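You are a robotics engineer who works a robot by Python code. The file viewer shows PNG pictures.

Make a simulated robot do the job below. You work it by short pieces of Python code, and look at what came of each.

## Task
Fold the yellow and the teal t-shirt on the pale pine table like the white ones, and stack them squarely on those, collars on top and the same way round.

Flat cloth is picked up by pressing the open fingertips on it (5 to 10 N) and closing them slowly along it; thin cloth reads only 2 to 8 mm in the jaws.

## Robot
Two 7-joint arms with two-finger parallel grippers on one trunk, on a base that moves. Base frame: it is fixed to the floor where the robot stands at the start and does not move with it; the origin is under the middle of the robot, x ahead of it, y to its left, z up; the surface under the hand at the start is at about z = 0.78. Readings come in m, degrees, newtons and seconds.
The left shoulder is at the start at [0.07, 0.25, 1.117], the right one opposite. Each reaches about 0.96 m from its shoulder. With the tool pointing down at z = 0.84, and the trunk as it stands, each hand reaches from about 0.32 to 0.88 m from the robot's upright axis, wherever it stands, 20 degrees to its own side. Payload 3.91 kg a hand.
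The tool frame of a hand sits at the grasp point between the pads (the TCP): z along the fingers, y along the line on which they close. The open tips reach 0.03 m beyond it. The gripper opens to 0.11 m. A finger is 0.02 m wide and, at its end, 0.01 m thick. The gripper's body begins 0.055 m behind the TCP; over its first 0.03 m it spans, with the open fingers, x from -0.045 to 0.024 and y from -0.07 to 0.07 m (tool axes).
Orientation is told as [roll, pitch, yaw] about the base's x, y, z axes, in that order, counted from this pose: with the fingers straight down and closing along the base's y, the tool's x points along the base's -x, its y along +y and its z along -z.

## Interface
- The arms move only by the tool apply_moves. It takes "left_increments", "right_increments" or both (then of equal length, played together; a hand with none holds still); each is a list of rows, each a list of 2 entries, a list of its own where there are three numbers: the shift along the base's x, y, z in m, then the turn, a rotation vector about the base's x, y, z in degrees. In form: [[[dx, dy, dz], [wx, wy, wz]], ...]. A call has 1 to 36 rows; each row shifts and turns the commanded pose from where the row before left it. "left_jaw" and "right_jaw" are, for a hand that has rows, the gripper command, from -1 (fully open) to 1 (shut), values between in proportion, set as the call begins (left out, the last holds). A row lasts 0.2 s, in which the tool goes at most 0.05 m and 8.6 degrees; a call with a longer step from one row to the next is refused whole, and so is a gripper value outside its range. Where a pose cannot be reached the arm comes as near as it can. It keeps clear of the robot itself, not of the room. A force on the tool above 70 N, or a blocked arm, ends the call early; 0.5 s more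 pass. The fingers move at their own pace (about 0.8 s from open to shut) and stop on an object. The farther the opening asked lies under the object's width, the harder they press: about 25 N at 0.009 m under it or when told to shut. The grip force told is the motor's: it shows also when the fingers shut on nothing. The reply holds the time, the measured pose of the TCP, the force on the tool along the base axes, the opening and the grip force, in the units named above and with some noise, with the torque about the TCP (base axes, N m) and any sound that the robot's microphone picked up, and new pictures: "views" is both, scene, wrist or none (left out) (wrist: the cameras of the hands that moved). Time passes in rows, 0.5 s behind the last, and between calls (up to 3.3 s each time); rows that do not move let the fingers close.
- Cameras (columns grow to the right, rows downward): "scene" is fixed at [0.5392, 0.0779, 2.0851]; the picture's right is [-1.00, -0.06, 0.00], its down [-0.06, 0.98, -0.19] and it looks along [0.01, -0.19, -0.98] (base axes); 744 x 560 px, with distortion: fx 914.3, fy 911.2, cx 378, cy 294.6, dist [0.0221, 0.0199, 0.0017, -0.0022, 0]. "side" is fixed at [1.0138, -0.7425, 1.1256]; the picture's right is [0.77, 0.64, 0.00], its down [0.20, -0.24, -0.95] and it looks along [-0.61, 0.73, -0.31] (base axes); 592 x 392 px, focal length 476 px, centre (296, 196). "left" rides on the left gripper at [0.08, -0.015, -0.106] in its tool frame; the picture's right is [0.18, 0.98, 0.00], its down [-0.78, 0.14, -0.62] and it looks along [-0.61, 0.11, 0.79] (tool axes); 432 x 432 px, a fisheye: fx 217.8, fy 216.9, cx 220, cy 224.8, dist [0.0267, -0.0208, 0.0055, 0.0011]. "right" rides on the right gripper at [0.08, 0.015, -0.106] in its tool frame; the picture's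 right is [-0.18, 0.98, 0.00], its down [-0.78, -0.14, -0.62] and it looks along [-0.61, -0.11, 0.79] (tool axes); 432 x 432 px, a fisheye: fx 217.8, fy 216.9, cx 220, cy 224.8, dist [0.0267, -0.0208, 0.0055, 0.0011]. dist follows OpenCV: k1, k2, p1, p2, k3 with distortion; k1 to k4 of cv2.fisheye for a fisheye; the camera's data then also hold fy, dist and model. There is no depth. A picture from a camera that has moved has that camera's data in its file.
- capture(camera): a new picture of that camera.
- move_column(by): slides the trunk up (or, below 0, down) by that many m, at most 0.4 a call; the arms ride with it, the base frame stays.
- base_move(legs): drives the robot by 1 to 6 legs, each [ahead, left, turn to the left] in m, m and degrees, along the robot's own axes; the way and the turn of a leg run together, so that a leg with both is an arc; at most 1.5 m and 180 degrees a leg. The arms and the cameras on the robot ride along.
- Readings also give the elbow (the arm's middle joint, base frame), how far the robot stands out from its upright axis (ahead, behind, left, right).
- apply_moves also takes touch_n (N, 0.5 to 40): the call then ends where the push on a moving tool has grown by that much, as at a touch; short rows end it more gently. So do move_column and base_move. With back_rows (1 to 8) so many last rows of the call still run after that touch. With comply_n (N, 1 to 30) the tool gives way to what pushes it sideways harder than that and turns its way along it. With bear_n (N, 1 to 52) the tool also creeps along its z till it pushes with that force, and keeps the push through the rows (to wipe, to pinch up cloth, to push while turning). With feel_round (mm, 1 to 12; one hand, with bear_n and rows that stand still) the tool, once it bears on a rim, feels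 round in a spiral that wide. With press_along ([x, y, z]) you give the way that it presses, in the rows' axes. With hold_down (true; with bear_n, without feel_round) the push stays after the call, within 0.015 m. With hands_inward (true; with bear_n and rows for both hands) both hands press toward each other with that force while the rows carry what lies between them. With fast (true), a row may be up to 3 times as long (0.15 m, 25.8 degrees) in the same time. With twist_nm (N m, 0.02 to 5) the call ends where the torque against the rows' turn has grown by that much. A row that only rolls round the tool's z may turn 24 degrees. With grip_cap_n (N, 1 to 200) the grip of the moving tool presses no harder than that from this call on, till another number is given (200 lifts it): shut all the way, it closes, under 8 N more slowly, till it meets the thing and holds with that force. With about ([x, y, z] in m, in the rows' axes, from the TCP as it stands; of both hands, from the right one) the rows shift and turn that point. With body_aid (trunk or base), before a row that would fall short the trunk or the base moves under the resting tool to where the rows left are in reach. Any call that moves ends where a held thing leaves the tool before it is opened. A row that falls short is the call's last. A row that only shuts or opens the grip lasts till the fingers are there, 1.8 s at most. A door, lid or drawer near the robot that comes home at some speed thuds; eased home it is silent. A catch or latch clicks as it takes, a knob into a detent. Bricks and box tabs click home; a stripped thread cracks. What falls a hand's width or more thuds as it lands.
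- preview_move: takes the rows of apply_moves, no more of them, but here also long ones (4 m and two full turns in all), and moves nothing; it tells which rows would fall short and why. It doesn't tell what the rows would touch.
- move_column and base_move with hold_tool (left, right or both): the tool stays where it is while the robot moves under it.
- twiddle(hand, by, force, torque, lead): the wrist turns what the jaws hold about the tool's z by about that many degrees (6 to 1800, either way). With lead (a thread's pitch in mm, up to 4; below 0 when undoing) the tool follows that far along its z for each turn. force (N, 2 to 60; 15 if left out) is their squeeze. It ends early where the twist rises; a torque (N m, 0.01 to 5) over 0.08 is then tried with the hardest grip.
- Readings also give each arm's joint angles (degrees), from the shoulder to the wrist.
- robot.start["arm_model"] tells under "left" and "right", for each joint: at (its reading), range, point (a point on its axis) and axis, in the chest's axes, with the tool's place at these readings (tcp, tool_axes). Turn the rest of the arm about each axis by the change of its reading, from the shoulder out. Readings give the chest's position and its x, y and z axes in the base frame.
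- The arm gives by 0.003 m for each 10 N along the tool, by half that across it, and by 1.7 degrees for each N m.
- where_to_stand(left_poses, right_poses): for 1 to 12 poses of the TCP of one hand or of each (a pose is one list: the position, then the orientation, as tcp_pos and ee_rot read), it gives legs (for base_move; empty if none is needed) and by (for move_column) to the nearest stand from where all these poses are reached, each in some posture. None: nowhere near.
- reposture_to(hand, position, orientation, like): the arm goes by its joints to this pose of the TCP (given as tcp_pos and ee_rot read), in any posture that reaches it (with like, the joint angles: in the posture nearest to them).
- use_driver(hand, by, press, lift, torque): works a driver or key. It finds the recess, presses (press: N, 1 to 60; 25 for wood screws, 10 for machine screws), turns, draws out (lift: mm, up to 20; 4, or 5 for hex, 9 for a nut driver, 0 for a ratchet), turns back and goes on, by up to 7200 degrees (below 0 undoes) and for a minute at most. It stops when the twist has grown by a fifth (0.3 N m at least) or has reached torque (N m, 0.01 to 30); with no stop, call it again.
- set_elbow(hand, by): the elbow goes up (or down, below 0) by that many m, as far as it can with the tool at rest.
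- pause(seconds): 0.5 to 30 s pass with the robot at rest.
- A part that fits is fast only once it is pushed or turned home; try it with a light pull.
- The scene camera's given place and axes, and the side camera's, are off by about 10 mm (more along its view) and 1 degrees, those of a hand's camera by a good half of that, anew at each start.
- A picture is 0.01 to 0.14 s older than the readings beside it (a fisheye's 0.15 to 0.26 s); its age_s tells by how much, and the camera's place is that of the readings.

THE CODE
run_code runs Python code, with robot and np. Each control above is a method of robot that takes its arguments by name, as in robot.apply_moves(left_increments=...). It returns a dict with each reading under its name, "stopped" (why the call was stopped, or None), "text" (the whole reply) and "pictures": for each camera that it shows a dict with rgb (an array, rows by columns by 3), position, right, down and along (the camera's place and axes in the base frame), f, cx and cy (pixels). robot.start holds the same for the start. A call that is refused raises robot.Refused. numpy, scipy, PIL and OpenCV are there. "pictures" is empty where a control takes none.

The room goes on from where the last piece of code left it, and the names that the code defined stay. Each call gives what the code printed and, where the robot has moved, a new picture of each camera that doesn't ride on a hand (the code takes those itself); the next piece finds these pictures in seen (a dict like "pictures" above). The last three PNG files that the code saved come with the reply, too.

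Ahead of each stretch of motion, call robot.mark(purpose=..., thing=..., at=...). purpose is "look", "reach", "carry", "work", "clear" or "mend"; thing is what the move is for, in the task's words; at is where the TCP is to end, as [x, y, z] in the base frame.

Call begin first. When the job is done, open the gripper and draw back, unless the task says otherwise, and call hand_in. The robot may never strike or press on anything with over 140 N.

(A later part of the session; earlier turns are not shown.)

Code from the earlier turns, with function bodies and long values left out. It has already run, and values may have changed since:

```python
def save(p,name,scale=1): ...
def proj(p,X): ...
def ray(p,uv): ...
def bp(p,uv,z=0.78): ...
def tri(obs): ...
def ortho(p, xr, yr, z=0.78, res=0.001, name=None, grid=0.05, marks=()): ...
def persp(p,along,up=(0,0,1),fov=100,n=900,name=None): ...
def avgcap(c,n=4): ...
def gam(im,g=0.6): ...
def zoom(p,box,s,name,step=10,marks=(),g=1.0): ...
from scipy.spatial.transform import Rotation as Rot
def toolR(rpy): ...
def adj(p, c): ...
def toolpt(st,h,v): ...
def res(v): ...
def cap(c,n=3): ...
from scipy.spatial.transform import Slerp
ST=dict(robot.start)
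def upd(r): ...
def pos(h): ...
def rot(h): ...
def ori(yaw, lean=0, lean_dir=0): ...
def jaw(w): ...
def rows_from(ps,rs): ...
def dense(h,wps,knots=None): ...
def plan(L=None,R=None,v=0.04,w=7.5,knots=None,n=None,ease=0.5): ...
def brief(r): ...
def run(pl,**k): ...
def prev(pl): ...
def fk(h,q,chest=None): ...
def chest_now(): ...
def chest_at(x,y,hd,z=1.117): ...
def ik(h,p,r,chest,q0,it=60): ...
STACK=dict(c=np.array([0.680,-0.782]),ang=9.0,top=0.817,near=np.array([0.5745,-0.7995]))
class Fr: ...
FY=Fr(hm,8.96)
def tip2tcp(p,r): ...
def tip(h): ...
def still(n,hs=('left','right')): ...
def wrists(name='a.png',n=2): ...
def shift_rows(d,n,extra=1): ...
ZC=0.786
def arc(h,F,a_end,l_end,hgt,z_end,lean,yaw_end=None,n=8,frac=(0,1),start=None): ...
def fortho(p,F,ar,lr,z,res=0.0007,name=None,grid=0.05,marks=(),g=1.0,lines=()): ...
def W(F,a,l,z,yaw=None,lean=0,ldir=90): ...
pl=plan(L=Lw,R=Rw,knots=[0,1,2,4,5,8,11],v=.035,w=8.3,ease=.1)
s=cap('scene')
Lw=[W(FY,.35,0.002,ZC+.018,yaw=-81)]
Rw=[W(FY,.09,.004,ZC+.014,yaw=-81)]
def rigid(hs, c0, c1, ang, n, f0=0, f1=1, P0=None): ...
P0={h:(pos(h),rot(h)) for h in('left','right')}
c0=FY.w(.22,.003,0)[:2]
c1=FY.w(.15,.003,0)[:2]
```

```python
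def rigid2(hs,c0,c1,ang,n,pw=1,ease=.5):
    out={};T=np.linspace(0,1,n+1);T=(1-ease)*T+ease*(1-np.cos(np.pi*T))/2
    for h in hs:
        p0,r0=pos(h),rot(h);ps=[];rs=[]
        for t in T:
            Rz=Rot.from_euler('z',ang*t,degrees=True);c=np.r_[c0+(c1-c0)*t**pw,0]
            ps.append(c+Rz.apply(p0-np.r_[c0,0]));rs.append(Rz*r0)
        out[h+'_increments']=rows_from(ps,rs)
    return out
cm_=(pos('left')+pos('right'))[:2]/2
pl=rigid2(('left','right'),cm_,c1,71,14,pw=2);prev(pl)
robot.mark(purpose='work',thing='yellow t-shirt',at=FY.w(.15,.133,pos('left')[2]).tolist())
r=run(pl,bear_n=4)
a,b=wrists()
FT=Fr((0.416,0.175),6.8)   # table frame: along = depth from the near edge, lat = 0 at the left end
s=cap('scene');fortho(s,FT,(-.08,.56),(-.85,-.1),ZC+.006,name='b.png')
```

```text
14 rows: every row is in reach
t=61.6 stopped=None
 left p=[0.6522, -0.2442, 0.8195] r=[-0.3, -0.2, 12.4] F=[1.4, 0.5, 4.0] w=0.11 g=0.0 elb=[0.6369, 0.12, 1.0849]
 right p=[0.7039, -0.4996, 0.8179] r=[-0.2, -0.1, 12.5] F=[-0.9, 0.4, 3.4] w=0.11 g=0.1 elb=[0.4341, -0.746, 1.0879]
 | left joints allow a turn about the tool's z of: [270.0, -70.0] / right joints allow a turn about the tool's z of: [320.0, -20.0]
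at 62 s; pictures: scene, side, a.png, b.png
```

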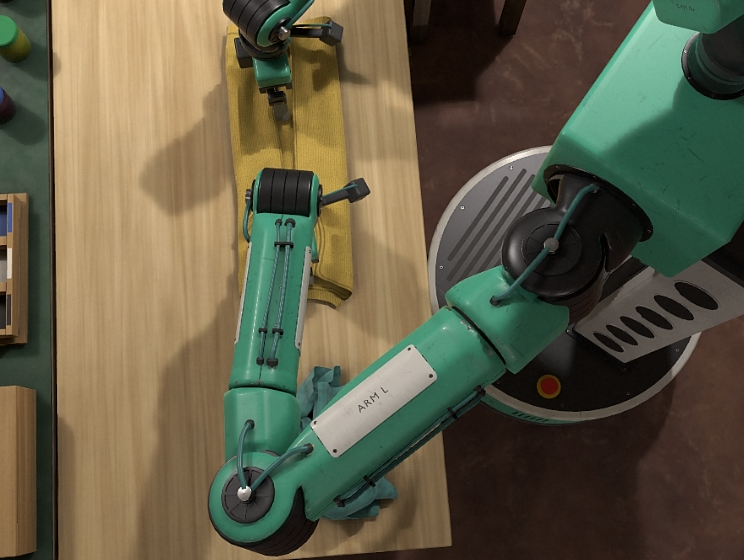

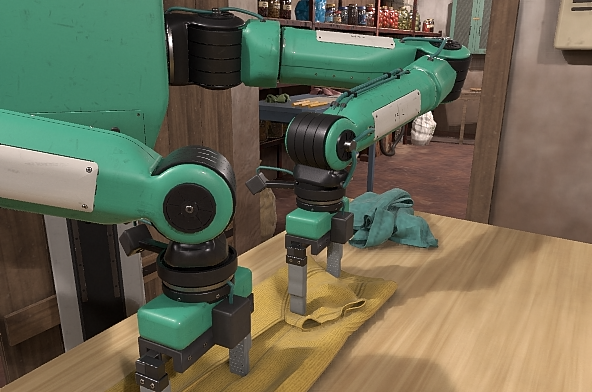

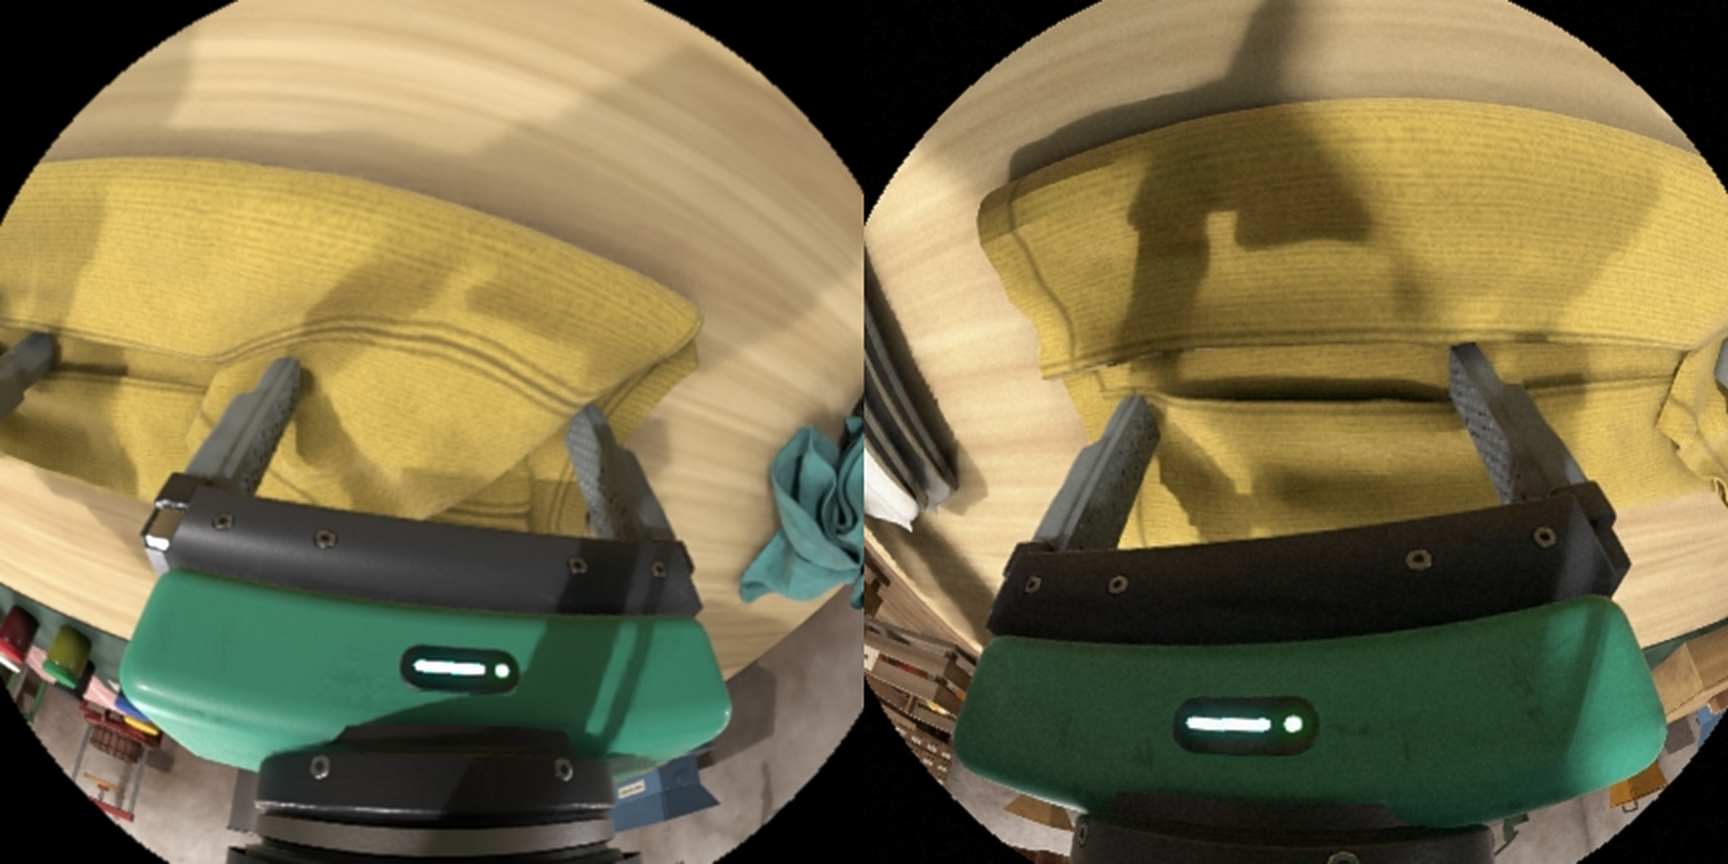

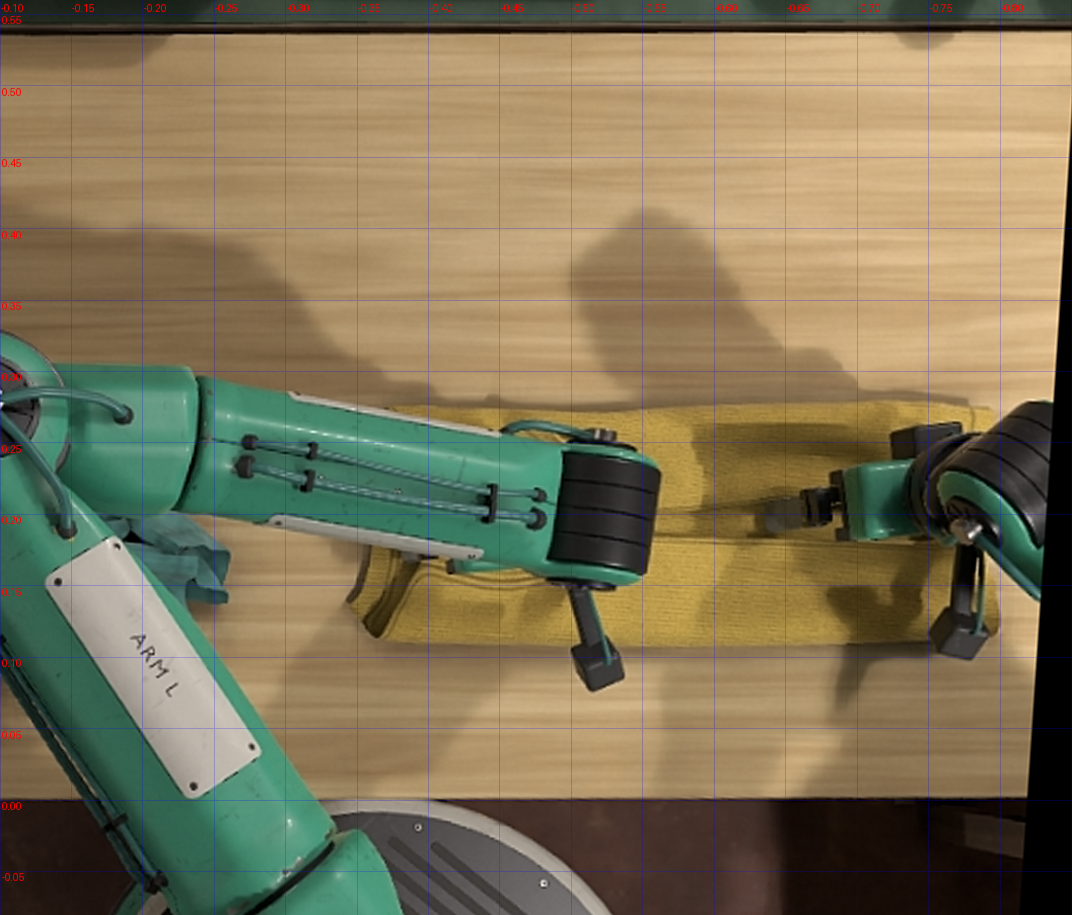

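```python
FS=Fr(FT.w(.192,-.797,0)[:2],96.8)
def oriv(yaw,lx=0,ly=0,F=None):
    # body leans by lx deg along F's axis and by ly deg along F's lat
    v=lx*F.ax+ly*F.lat;m=np.hypot(*v)
    return ori(yaw,m,np.degrees(np.arctan2(v[1],v[0])))
def V(F,a,l,z,yaw,lx=0,ly=0):
    r=oriv(yaw,lx,ly,F);return (tip2tcp(F.w(a,l,z),r),r)
yw=6.8
La=[V(FS,.33,-.005,ZC+.05,11),V(FS,.15,-.05,ZC+.07,yw,0,-8),V(FS,.02,-.062,ZC+.05,yw,-4,-10)]
Ra=[V(FS,.085,.005,ZC+.05,11),V(FS,.04,.05,ZC+.06,yw,0,8),V(FS,.02,.062,ZC+.05,yw,-4,10)]
def foldpath(l,ly,aend,n=8,a0=.036,H=.17,zend=ZC+.03,lean=12):
    out=[]
    for k in range(1,n+1):
        s=k/n;ph=np.pi*s;u=.45*s+.55*(1-np.cos(ph))/2
        out.append(V(FS,a0+(aend-a0)*u,l,ZC+.003+(zend-ZC-.003)*s+H*np.sin(ph),yw,-4+(lean+4)*s,ly))
    return out
Lb=[V(FS,.02,-.062,ZC+.003,yw,-4,-10)]+foldpath(-.062,-10,.40)+[V(FS,.46,-.062,ZC+.03,yw,-15,-10)]
Rb=[V(FS,.02,.062,ZC+.003,yw,-4,10)]+foldpath(.062,10,.40)+[V(FS,.46,.062,ZC+.03,yw,-15,10)]
def pv(L=None,R=None):
    k={}
    for h,w in(('left',L),('right',R)):
        if w: k[h+'_increments']=rows_from([pos(h)]+[x[0] for x in w],[rot(h)]+[x[1] for x in w])
    return prev(k)
r=pv(La+Lb,Ra+Rb)
```

```text
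13 rows: right hand would fall short: row 11, 12, 13 (row 11: joint 2 at its end (1 is at the shoulder); short by 0.068 m and 2.0 degrees; no clear posture reaches the last pose from here; it does with the base 0.0 m ahead and 0.1 to the left; it does with the tool turned by [24.0, -18.0, -2.0] degrees about the base axes; with body_aid the robot looks for a place from which the rows are in reach)
at 62 s; pictures: scene, side
```

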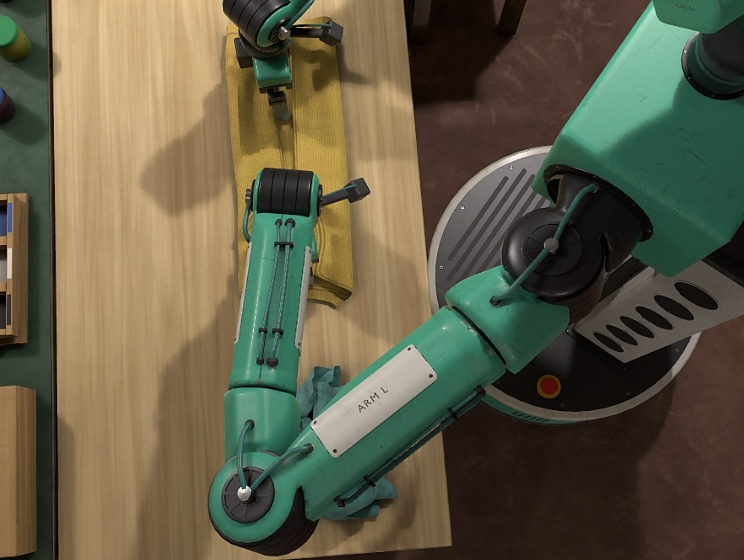

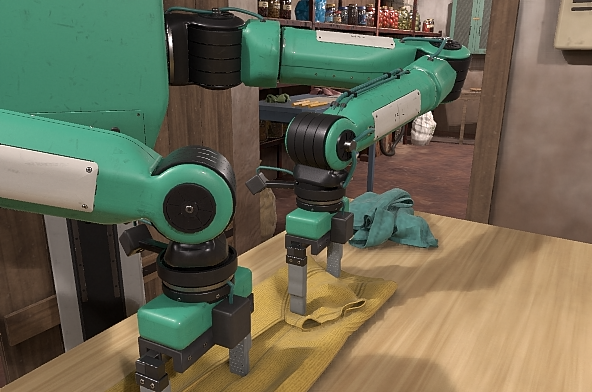

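```python
Lb=[V(FS,.02,-.062,ZC+.003,yw,-4,-10)]+foldpath(-.062,-10,.40,lean=-12)+[V(FS,.46,-.062,ZC+.03,yw,-25,-10)]
Rb=[V(FS,.02,.062,ZC+.003,yw,-4,10)]+foldpath(.062,10,.40,lean=-12)+[V(FS,.46,.062,ZC+.03,yw,-25,10)]
r=pv(La+Lb,Ra+Rb)
def follow(h,wps,ch,q=None,sub=4,show=True):
    q=np.array(ST[h+'_joint angles'] if q is None else q,float);p0,r0=wps[0];out=[]
    for p,r in wps:
        sl=Slerp([0,1],Rot.concatenate([r0,r]))
        for t in np.linspace(0,1,sub+1)[1:]: q,e,J=ik(h,p0+(p-p0)*t,sl(t),ch,q)
        p0,r0=p,r;out.append((q,e,J))
        if show: print('  ',h,np.round(p,3),'e=%.3f'%e,q.round(0),'elb',J[3].round(2),'wr',J[5].round(2))
    return q
def flat(yaw,pitch,side=1):
    # fingers point along compass `yaw`, pitched down by `pitch` (90 = down, >90 = pointing back); closing in the vertical plane; camera to the left (side=1) or right
    return ori(yaw-90*side,90-pitch,yaw+180)
FK=Fr(STACK['near'],9.0)
for stand in [(.0,-.40,-30),(.02,-.45,-35),(.05,-.45,-45),(-.02,-.35,-20)]:
  for side in (1,-1):
    ch=chest_at(*stand);print(stand,side)
    E=FT.w(0,-.50,.80)
    wps=[(FT.w(.1,-.5,.85),ori(6.8-90*side)),(FT.w(-.02,-.5,.87),flat(6.8,50,side)),(FT.w(-.09,-.5,.80),flat(6.8,15,side)),(E,flat(6.8,15,side)),(FT.w(.05,-.5,1.05),flat(6.8,90,side))]
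    follow('left',wps,ch)
```

```text
13 rows: right hand would fall short: row 13 (row 13: the arm would meet the robot's body; short by 0.029 m and 7.0 degrees; no clear posture reaches the last pose from here; it does with the base 0.071 m ahead and 0.071 to the left; with body_aid the robot looks for a place from which the rows are in reach)
(0.0, -0.4, -30) 1
   left [ 0.574 -0.31   0.85 ] e=0.000 [  93.   73. -107.  122.   84.  -78.   -4.] elb [0.49 0.04 1.12] wr [ 0.57 -0.31  1.04]
   left [ 0.455 -0.324  0.87 ] e=0.122 [  89.   59. -118.  143.   35. -106.   43.] elb [ 0.54 -0.04  1.1 ] wr [ 0.39 -0.36  0.99]
   left [ 0.386 -0.332  0.8  ] e=0.186 [  88.  -15. -146.  142.   66. -114.  125.] elb [ 0.45 -0.51  1.09] wr [ 0.16 -0.4   0.9 ]
   left [ 0.475 -0.321  0.8  ] e=0.192 [  89.   18. -146.  139.   27. -114.   89.] elb [ 0.57 -0.31  1.1 ] wr [ 0.28 -0.39  0.89]
   left [ 0.525 -0.316  1.05 ] e=0.000 [ 144.   68. -130.  128.  111.  -89.   -1.] elb [0.46 0.05 1.24] wr [ 0.52 -0.32  1.24]
(0.0, -0.4, -30) -1
   left [ 0.574 -0.31   0.85 ] e=0.000 [  32.   64.  -34.  122.   71. -102.  171.] elb [0.46 0.03 0.97] wr [ 0.57 -0.31  1.04]
   left [ 0.455 -0.324  0.87 ] e=0.071 [  10.   46.  -35.  143.    5. -114.  171.] elb [ 0.38 -0.01  0.84] wr [ 0.38 -0.35  0.97]
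   left [ 0.386 -0.332  0.8  ] e=0.000 [ -14.   36.  -57.  140.  -71. -105.  171.] elb [0.23 0.01 0.79] wr [ 0.2  -0.35  0.85]
   left [ 0.475 -0.321  0.8  ] e=0.000 [-13.  40. -41. 138. -56. -95. 171.] elb [0.26 0.02 0.8 ] wr [ 0.29 -0.34  0.85]
   left [ 0.525 -0.316  1.05 ] e=0.225 [  74.  -22.   47.  129. -103. -114.   35.] elb [ 0.43 -0.52  1.03] wr [ 0.52 -0.24  1.26]
(0.02, -0.45, -35) 1
   left [ 0.574 -0.31   0.85 ] e=0.000 [ 82.  90. -96. 129.  81. -79.  -8.] elb [0.46 0.04 1.11] wr [ 0.57 -0.31  1.04]
   left [ 0.455 -0.324  0.87 ] e=0.252 [  74.   84. -113.  143.   19. -105.   33.] elb [0.49 0.01 1.09] wr [ 0.44 -0.33  0.95]
   left [ 0.386 -0.332  0.8  ] e=0.248 [  78.  -16. -146.  143.   75. -114.  144.] elb [ 0.45 -0.59  1.02] wr [ 0.14 -0.44  0.89]
   left [ 0.475 -0.321  0.8  ] e=0.000 [  -3.   62.  -65.  143.  -51. -114.   15.] elb [0.41 0.   0.91] wr [ 0.29 -0.34  0.85]
   left [ 0.525 -0.316  1.05 ] e=0.000 [  35.   85.   -9.  135.  107. -111.    2.] elb [0.48 0.02 1.1 ] wr [ 0.52 -0.32  1.24]
(0.02, -0.45, -35) -1
   left [ 0.574 -0.31   0.85 ] e=0.005 [ 77.  90. -91. 129.  81. -79. 171.] elb [0.46 0.04 1.11] wr [ 0.57 -0.31  1.04]
   left [ 0.455 -0.324  0.87 ] e=0.307 [ 117.   92. -146.  143.   30.  -98.  171.] elb [0.45 0.04 1.1 ] wr [ 0.47 -0.31  0.99]
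   left [ 0.386 -0.332  0.8  ] e=0.019 [-62. -13. -10. 143. -90. -37. 171.] elb [-0.11 -0.17  0.92] wr [ 0.2  -0.35  0.84]
   left [ 0.475 -0.321  0.8  ] e=0.000 [-46.  -7.   2. 143. -62. -41. 151.] elb [-0.03 -0.17  0.83] wr [ 0.29 -0.34  0.85]
   left [ 0.525 -0.316  1.05 ] e=0.070 [  80.  -22.   56.  135. -106. -114.   22.] elb [ 0.45 -0.61  1.07] wr [ 0.52 -0.29  1.24]
(0.05, -0.45, -45) 1
   left [ 0.574 -0.31   0.85 ] e=0.000 [ 61. 109. -83. 139.  80. -69.  -6.] elb [0.48 0.02 1.17] wr [ 0.57 -0.31  1.04]
   left [ 0.455 -0.324  0.87 ] e=0.391 [  54.  105. -115.  143.   -1. -102.   37.] elb [0.5  0.01 1.16] wr [ 0.47 -0.26  0.91]
   left [ 0.386 -0.332  0.8  ] e=0.007 [ -40.   42.  -53.  143.  -85. -114.    8.] elb [ 0.32 -0.    0.87] wr [ 0.2  -0.35  0.84]
   left [ 0.475 -0.321  0.8  ] e=0.024 [ -36.   56.  -43.  143.  -64. -114.   16.] elb [ 0.42 -0.    0.92] wr [ 0.3  -0.34  0.84]
   left [ 0.525 -0.316  1.05 ] e=0.009 [ -65.   74.   98.  143.  113. -114.    4.] elb [0.49 0.02 1.08] wr [ 0.53 -0.31  1.24]
(0.05, -0.45, -45) -1
   left [ 0.574 -0.31   0.85 ] e=0.000 [  97.  111. -112.  139.   77.  -82.  171.] elb [0.46 0.04 1.09] wr [ 0.57 -0.31  1.04]
   left [ 0.455 -0.324  0.87 ] e=0.430 [ 104.  146. -146.  143.   -4.  -94.  171.] elb [0.22 0.07 1.02] wr [ 0.43 -0.21  0.91]
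   left [ 0.386 -0.332  0.8  ] e=0.998 [ 130.  146. -146.  143. -145. -114.  151.] elb [0.27 0.01 0.89] wr [ 0.5  -0.28  0.94]
   left [ 0.475 -0.321  0.8  ] e=0.610 [ 117.  146. -146.  143.  -76.  -97.  171.] elb [0.24 0.05 0.95] wr [ 0.46 -0.25  0.92]
   left [ 0.525 -0.316  1.05 ] e=0.009 [ 54. 122. -38. 143. 118. -87. 171.] elb [0.41 0.04 1.25] wr [ 0.53 -0.31  1.24]
(-0.02, -0.35, -20) 1
   left [ 0.574 -0.31   0.85 ] e=0.000 [  93.   49. -106.  108.   88.  -76.   -4.] elb [0.49 0.04 1.13] wr [ 0.57 -0.31  1.04]
   left [ 0.455 -0.324  0.87 ] e=0.000 [  95.   37. -117.  139.   45.  -99.   44.] elb [ 0.52 -0.04  1.14] wr [ 0.33 -0.34  1.02]
   left [ 0.386 -0.332  0.8  ] e=0.096 [  94.  -16. -146.  132.   55. -114.  102.] elb [ 0.45 -0.38  1.13] wr [ 0.18 -0.38  0.87]
   left [ 0.475 -0.321  0.8  ] e=0.055 [  93.    8. -146.  128.   29. -114.   76.] elb [ 0.52 -0.23  1.12] wr [ 0.29 -0.36  0.86]
   left [ 0.525 -0.316  1.05 ] e=0.000 [ 122.   48. -110.  114.  111.  -86.   -1.] elb [0.45 0.05 1.26] wr [ 0.52 -0.32  1.24]
(-0.02, -0.35, -20) -1
   left [ 0.574 -0.31   0.85 ] e=0.000 [  57.   45.  -59.  108.   70. -102.  171.] elb [0.46 0.03 0.97] wr [ 0.57 -0.31  1.04]
   left [ 0.455 -0.324  0.87 ] e=0.096 [  34.   32.  -55.  140.    8. -114.  171.] elb [ 0.39 -0.02  0.84] wr [ 0.33 -0.34  1.02]
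   left [ 0.386 -0.332  0.8  ] e=0.000 [   7.   28.  -69.  132.  -62. -106.  166.] elb [0.24 0.   0.76] wr [ 0.2  -0.35  0.85]
   left [ 0.475 -0.321  0.8  ] e=0.000 [ 13.  32. -61. 128. -49. -99. 169.] elb [0.28 0.02 0.78] wr [ 0.29 -0.34  0.85]
   left [ 0.525 -0.316  1.05 ] e=0.414 [  66.  -22.   31.  119. -100. -114.   47.] elb [ 0.41 -0.39  0.98] wr [ 0.52 -0.19  1.28]
at 62 s; pictures: scene, side
```

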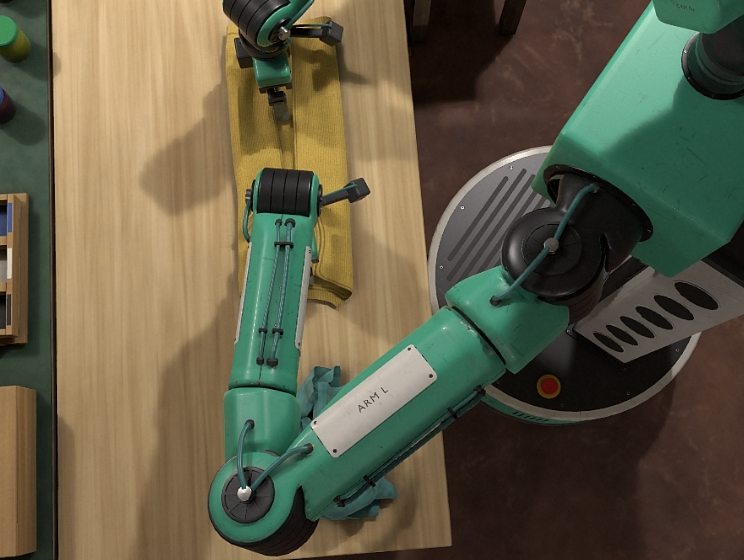

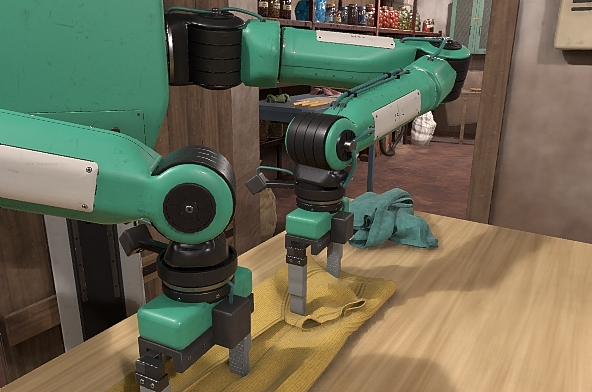

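```python
La=[V(FS,.34,-.005,ZC+.04,11),V(FS,.17,-.055,ZC+.075,yw,0,-8),V(FS,.022,-.06,ZC+.05,yw,-4,-10)]
Ra=[V(FS,.085,.005,ZC+.04,11),V(FS,.04,.05,ZC+.06,yw,0,8),V(FS,.022,.06,ZC+.05,yw,-4,10)]
pl=plan(L=La,R=Ra,knots=[0,1.2,4.5,8],v=.045,ease=.4);prev(pl)
robot.mark(purpose='reach',thing='yellow t-shirt',at=La[-1][0].tolist())
r=run(pl)
a,b=wrists()
s=cap('scene');fortho(s,FS,(-.08,.52),(-.2,.2),ZC+.006,name='b.png')
fortho(a,FS,(-.08,.22),(-.15,.15),ZC+.006,res=.0004,name='c.png',grid=.02)
```

```text
15 rows: every row is in reach
t=66.4 stopped=None
 left p=[0.7634, -0.5668, 0.8631] r=[4.4, 10.2, 7.2] F=[0.2, 0.1, -0.1] w=0.11 g=0.1 elb=[0.734, -0.2102, 1.072]
 right p=[0.6338, -0.5818, 0.8647] r=[4.6, -10.1, 6.2] F=[0.0, 0.6, 0.2] w=0.11 g=0.1 elb=[0.3471, -0.865, 1.1128]
 | left joints allow a turn about the tool's z of: [260.0, -80.0] / right joints allow a turn about the tool's z of: [310.0, -30.0]
at 66 s; pictures: scene, side, a.png, b.png, c.png
```

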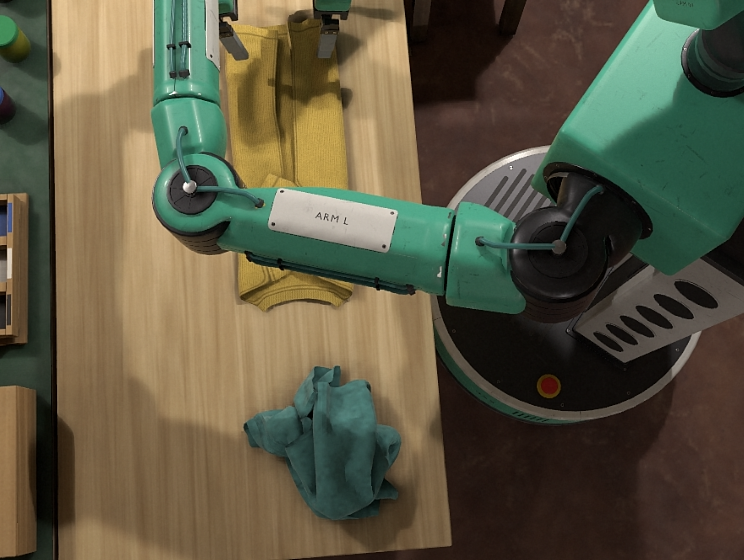

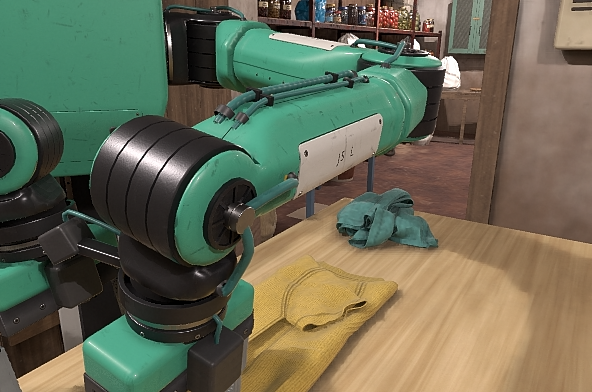

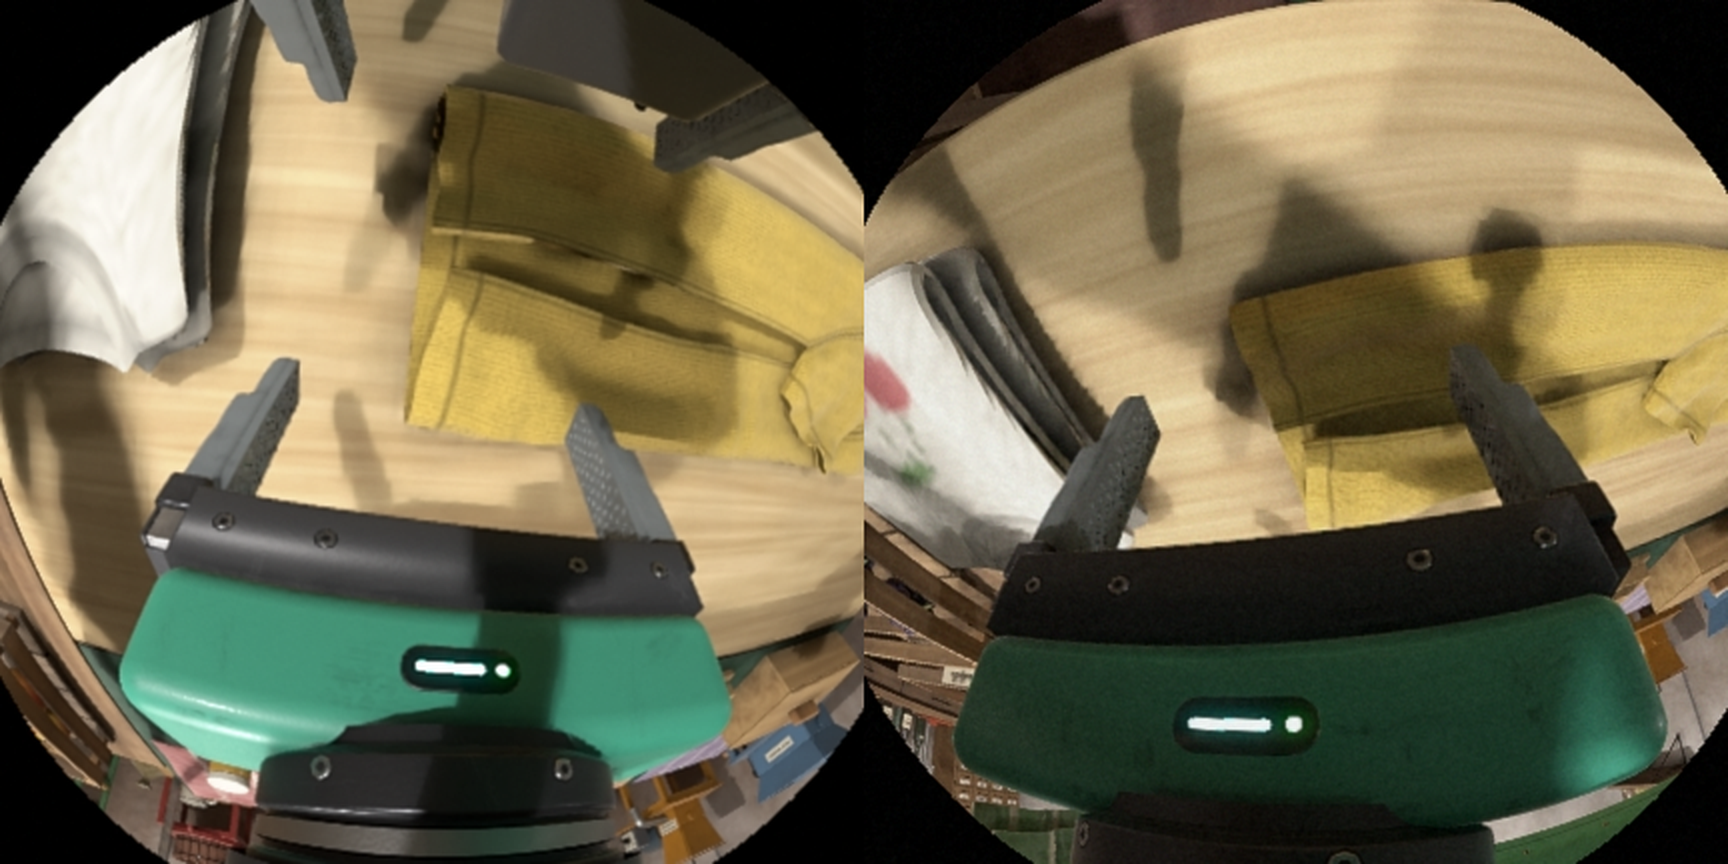

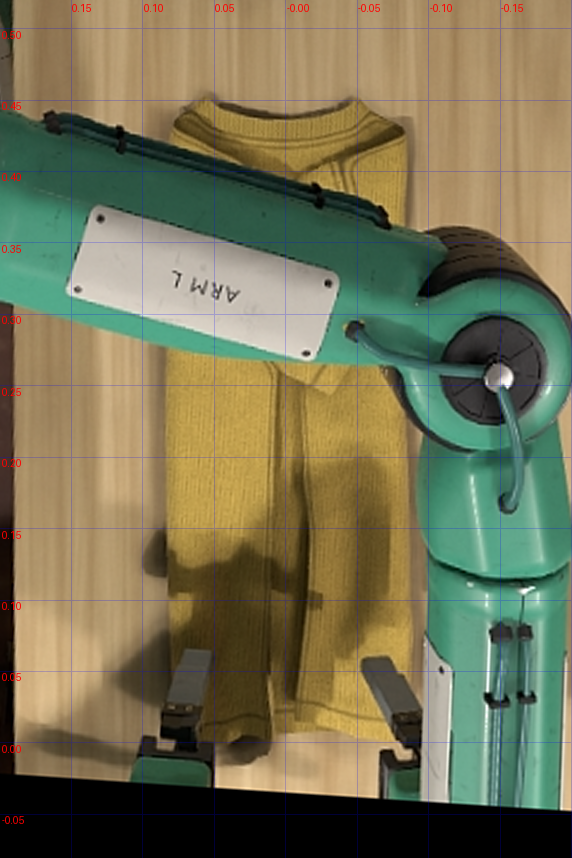

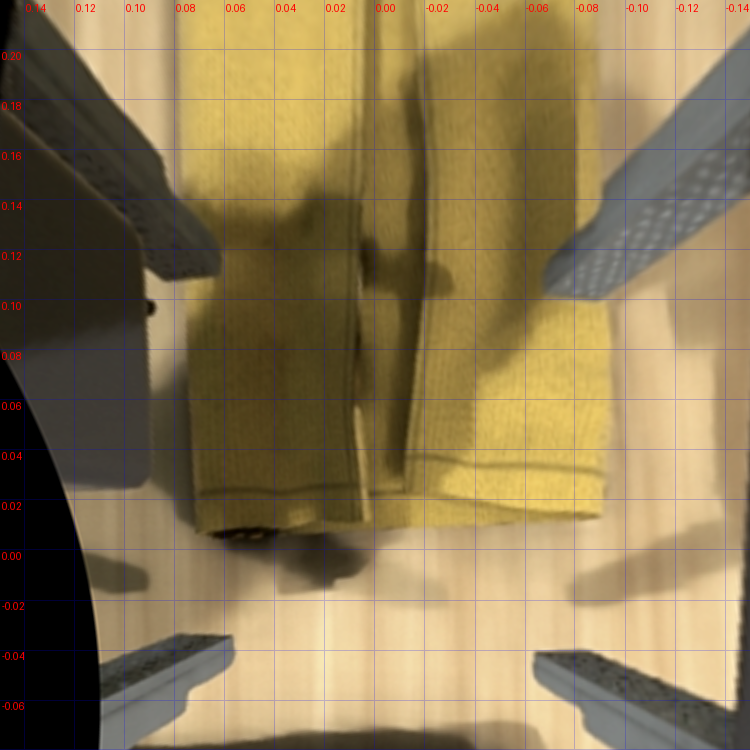

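```python
c_r=FS.f(bp(b,(182,153.5),ZC+.006));print('near hem corner by right cam',c_r)
aL=0.012;aR=c_r[0]
La=[V(FS,aL+.019,-.066,ZC+.008,yw,-4,-10)];Ra=[V(FS,aR+.019,c_r[1]-.024,ZC+.008,yw,-4,10)]
robot.mark(purpose='reach',thing='yellow t-shirt',at=La[-1][0].tolist())
r=run(plan(L=La,R=Ra,v=.016,ease=.8),left_jaw=jaw(.044),right_jaw=jaw(.044))
r=run(still(6),bear_n=7)
a,b=wrists()
```

```text
near hem corner by right cam [0.00069275 0.07564841]
t=67.7 stopped=None
 left p=[0.7679, -0.5559, 0.8241] r=[4.0, 10.0, 7.0] F=[0.4, 0.4, 0.1] w=0.0441 g=0.1 elb=[0.7328, -0.2009, 1.0569]
 right p=[0.6422, -0.5832, 0.8228] r=[4.2, -9.9, 6.2] F=[-0.2, 0.5, 1.0] w=0.0437 g=0.0 elb=[0.3538, -0.857, 1.0901]
 | left joints allow a turn about the tool's z of: [260.0, -80.0] / right joints allow a turn about the tool's z of: [340.0, -30.0]
t=69.3 stopped=None
 left p=[0.7663, -0.5558, 0.8177] r=[3.9, 9.7, 7.1] F=[2.0, 2.3, 8.2] w=0.0437 g=0.1 elb=[0.732, -0.2009, 1.0532]
 right p=[0.6432, -0.5826, 0.8175] r=[4.1, -9.8, 6.7] F=[-2.1, -0.3, 7.0] w=0.0437 g=0.0 elb=[0.355, -0.8558, 1.0862]
 | left joints allow a turn about the tool's z of: [260.0, -80.0] / right joints allow a turn about the tool's z of: [340.0, -30.0]
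at 70 s; pictures: scene, side, a.png
```

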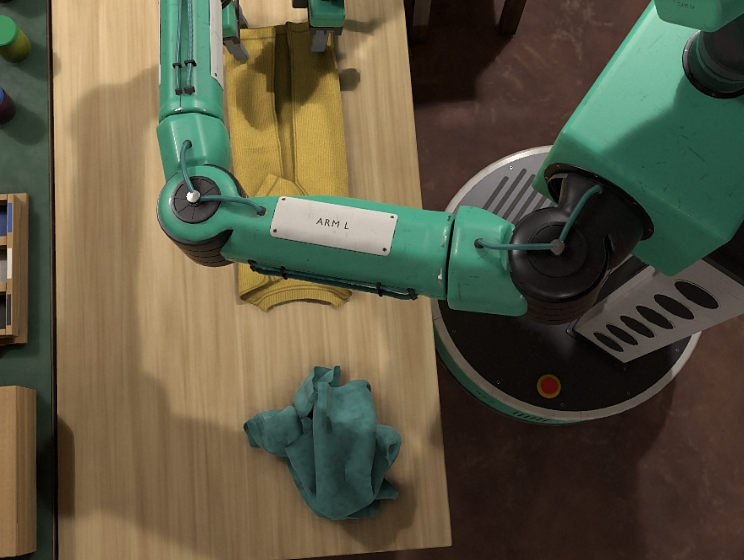

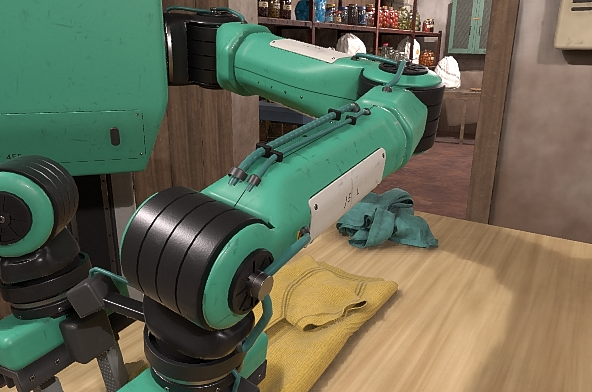

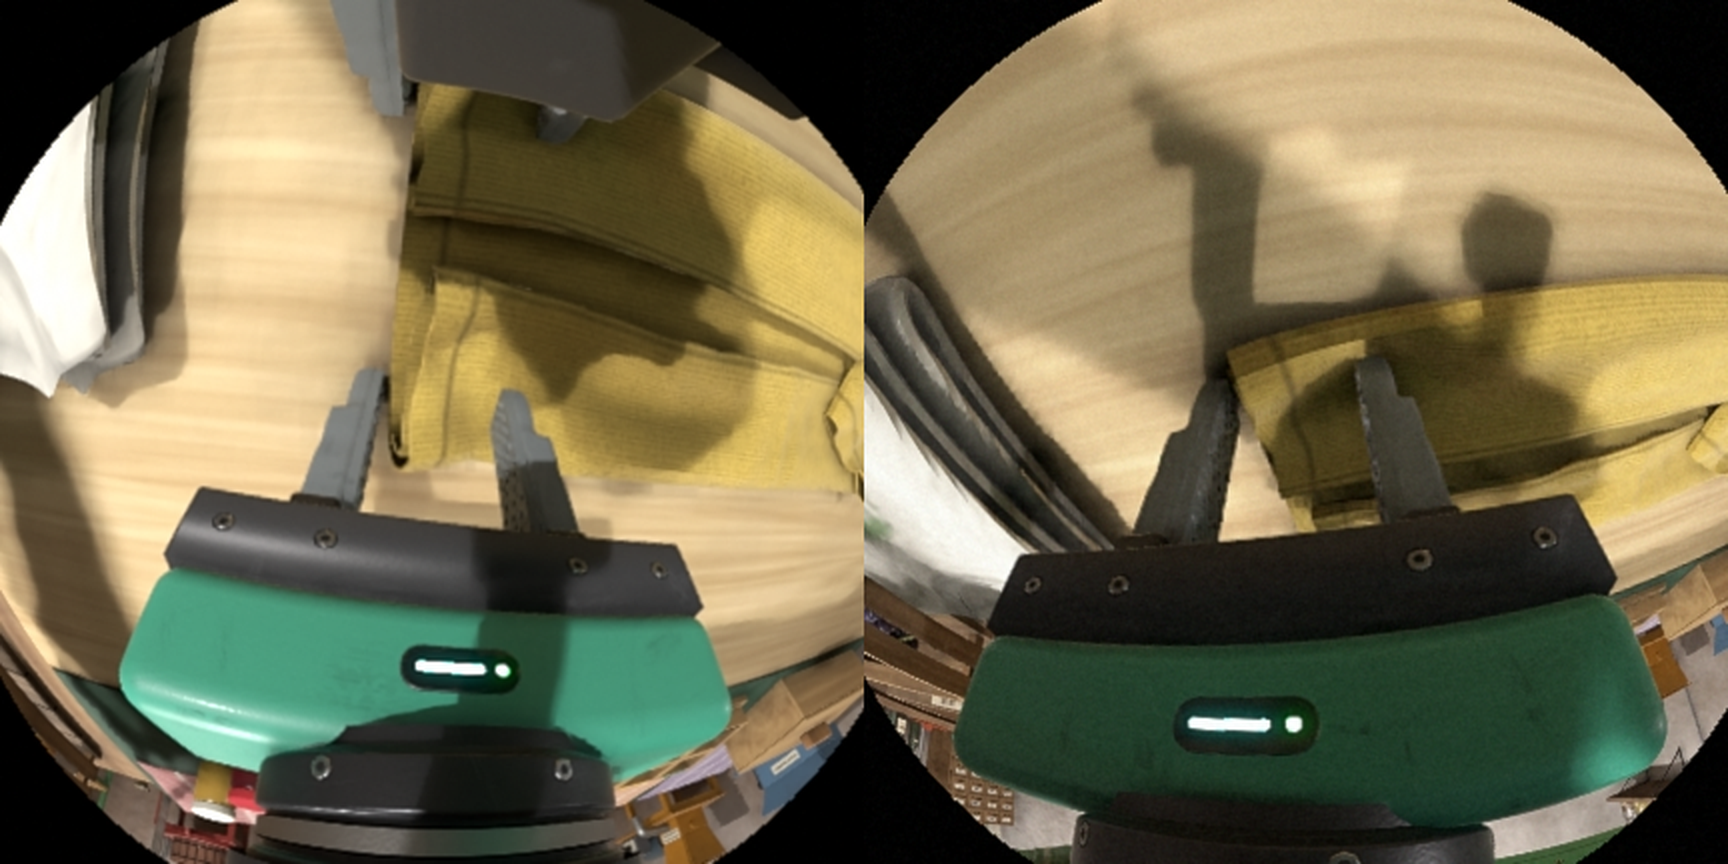

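```python
robot.mark(purpose='work',thing='yellow t-shirt',at=pos('left').tolist())
r=run(still(6),bear_n=7,left_jaw=1,right_jaw=1,grip_cap_n=25)
tl=FS.f(tip('left'));tr=FS.f(tip('right'));print(tl,tr)
def both(seq,F=FS): 
    return ([V(F,a+dl,tl[1],z,yw,lx,-10) for a,z,lx in seq],[V(F,a+dr,tr[1],z,yw,lx,10) for a,z,lx in seq])
dl=(tl[0]-tr[0])/2;dr=-dl
if r['left_grip_width']>.002 and r['right_grip_width']>.002:
    Lw,Rw=both([(.028,ZC+.05,-4),(.045,ZC+.12,-4),(.075,ZC+.17,-4),(.13,ZC+.185,-4)])
    pl=plan(L=Lw,R=Rw,v=.03,ease=.6)
    robot.mark(purpose='work',thing='yellow t-shirt',at=Lw[-1][0].tolist())
    r=run(pl)
a,b=wrists()
s=cap('scene');fortho(s,FS,(-.08,.52),(-.2,.2),ZC+.006,name='b.png')
```

```text
t=72.9 stopped=None
 left p=[0.7663, -0.556, 0.8184] r=[4.3, 10.1, 7.2] F=[0.1, 0.0, 7.5] w=0.0062 g=18.7 elb=[0.732, -0.203, 1.0529]
 right p=[0.6439, -0.5819, 0.8184] r=[4.2, -10.0, 6.7] F=[-0.1, 1.6, 6.4] w=0.0055 g=24.7 elb=[0.355, -0.8558, 1.0862]
 | left joints allow a turn about the tool's z of: [260.0, -80.0] / right joints allow a turn about the tool's z of: [340.0, -30.0]
[ 0.03187799 -0.06402075] [0.02062822 0.05012384]
t=75.7 stopped=None
 left p=[0.7538, -0.4521, 0.9974] r=[3.8, 9.7, 7.0] F=[-0.6, 0.1, -0.2] w=0.0062 g=18.4 elb=[0.737, -0.0958, 1.1351]
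 right p=[0.6319, -0.4788, 0.9976] r=[4.1, -10.0, 6.3] F=[0.1, 0.3, 0.4] w=0.0055 g=24.8 elb=[0.391, -0.804, 1.1879]
 | left joints allow a turn about the tool's z of: [260.0, -80.0] / right joints allow a turn about the tool's z of: [300.0, -40.0]
at 76 s; pictures: scene, side, a.png, b.png
```

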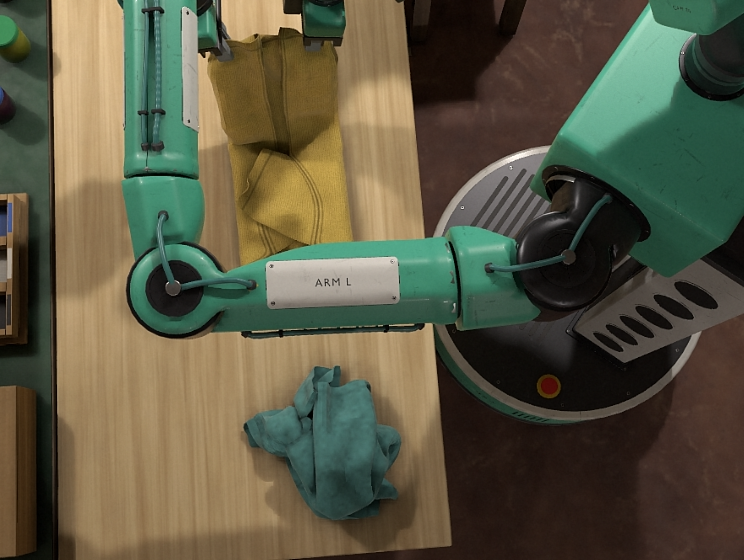

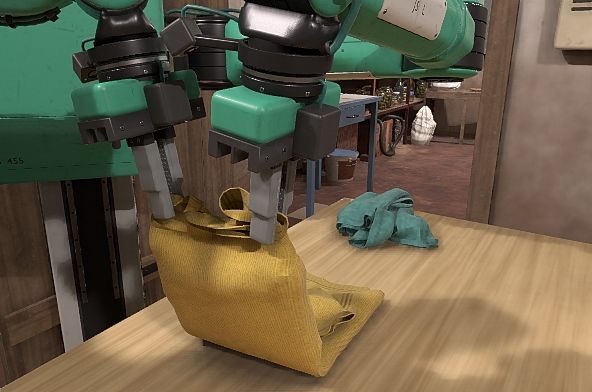

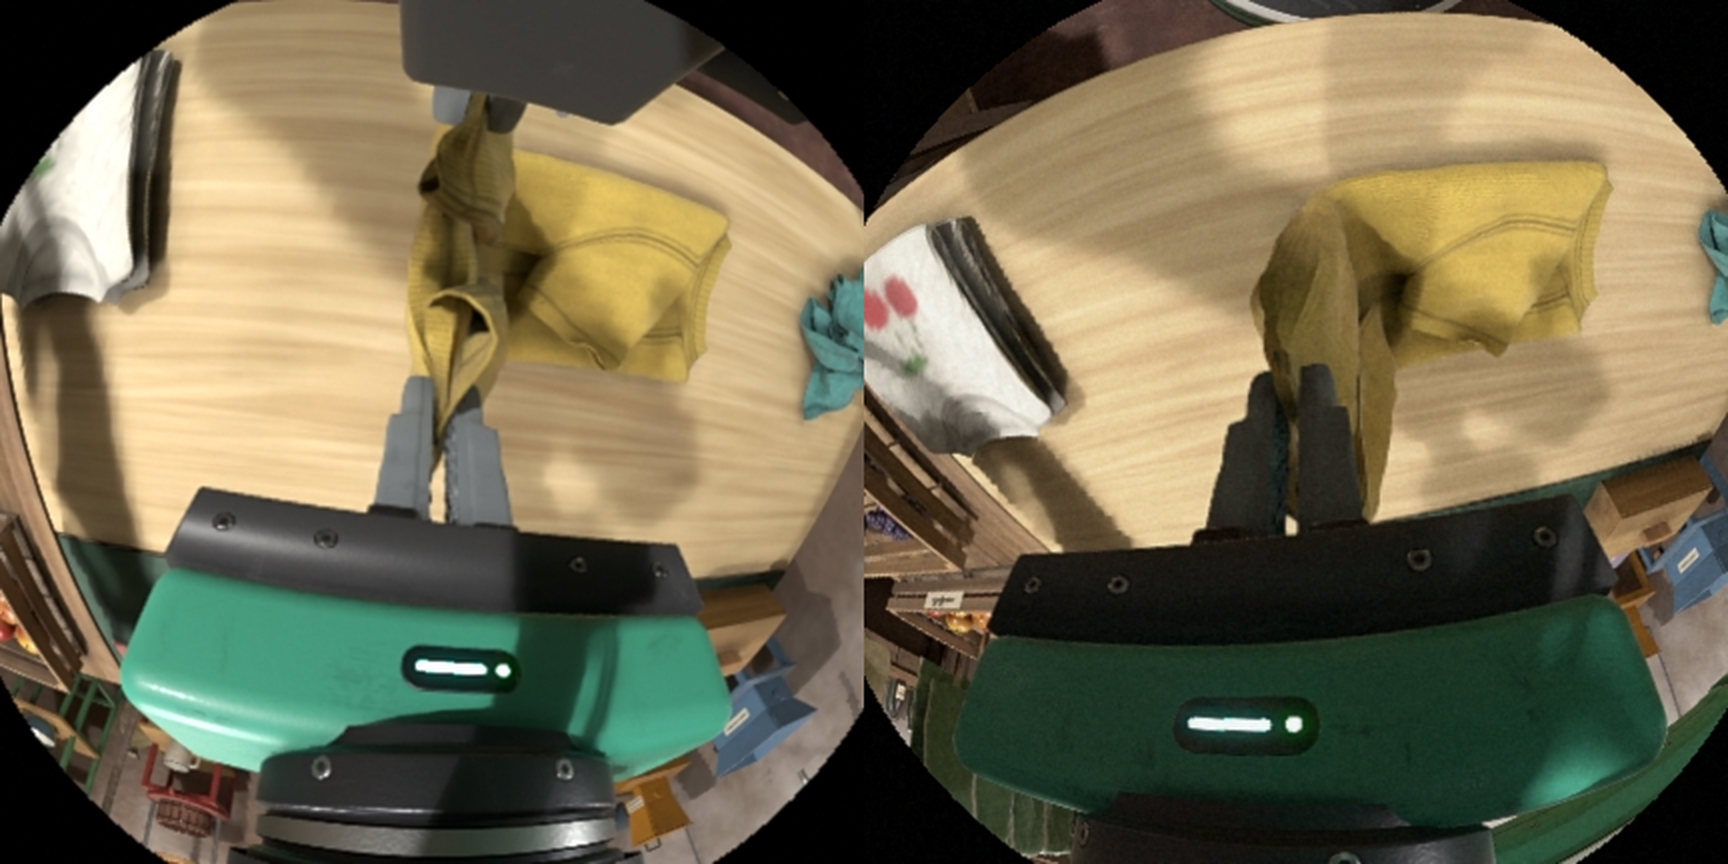

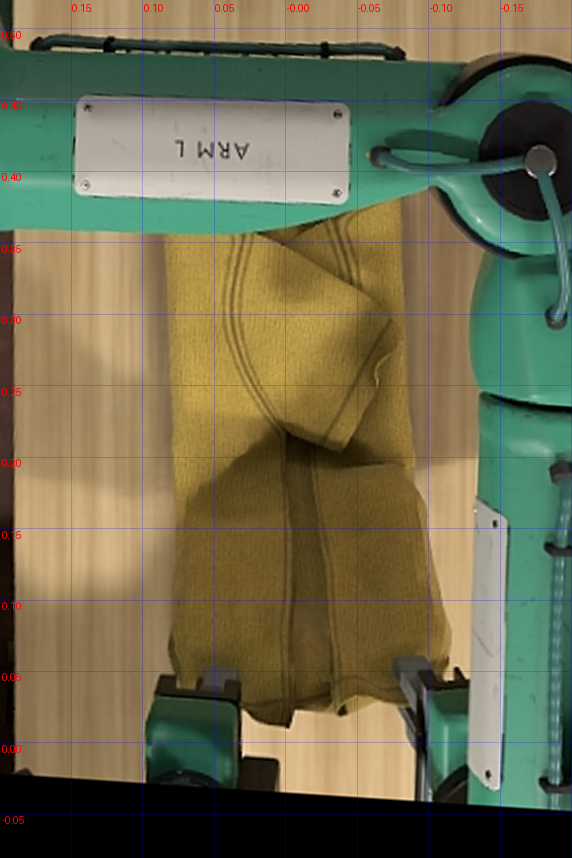

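```python
print('L cam',[FS.f(bp(a,uv,ZC+.003)).round(3) for uv in [(366,121.5),(352.5,176),(363,108),(342.5,190)]])
print('R cam',[FS.f(bp(b,uv,ZC+.003)).round(3) for uv in [((1612-864)/2,93),((1597-864)/2,149),((1604-864)/2,82),((1579-864)/2,166)]])
tl[1]-=.003;tr[1]+=.005
Lw,Rw=both([(.20,ZC+.178,-4),(.27,ZC+.14,-4),(.325,ZC+.085,-4),(.357,ZC+.036,-4)])
Lc,Rc=both([(.357,ZC+.036,-15),(.42,ZC+.036,-20)])
r=pv(Lw+Lc,Rw+Rc)
```

```text
L cam [array([0.402, 0.062]), array([ 0.407, -0.047]), array([0.387, 0.083]), array([ 0.394, -0.078])]
R cam [array([0.399, 0.065]), array([ 0.406, -0.045]), array([0.388, 0.084]), array([ 0.394, -0.083])]
6 rows: every row is in reach
at 76 s; pictures: scene, side
```

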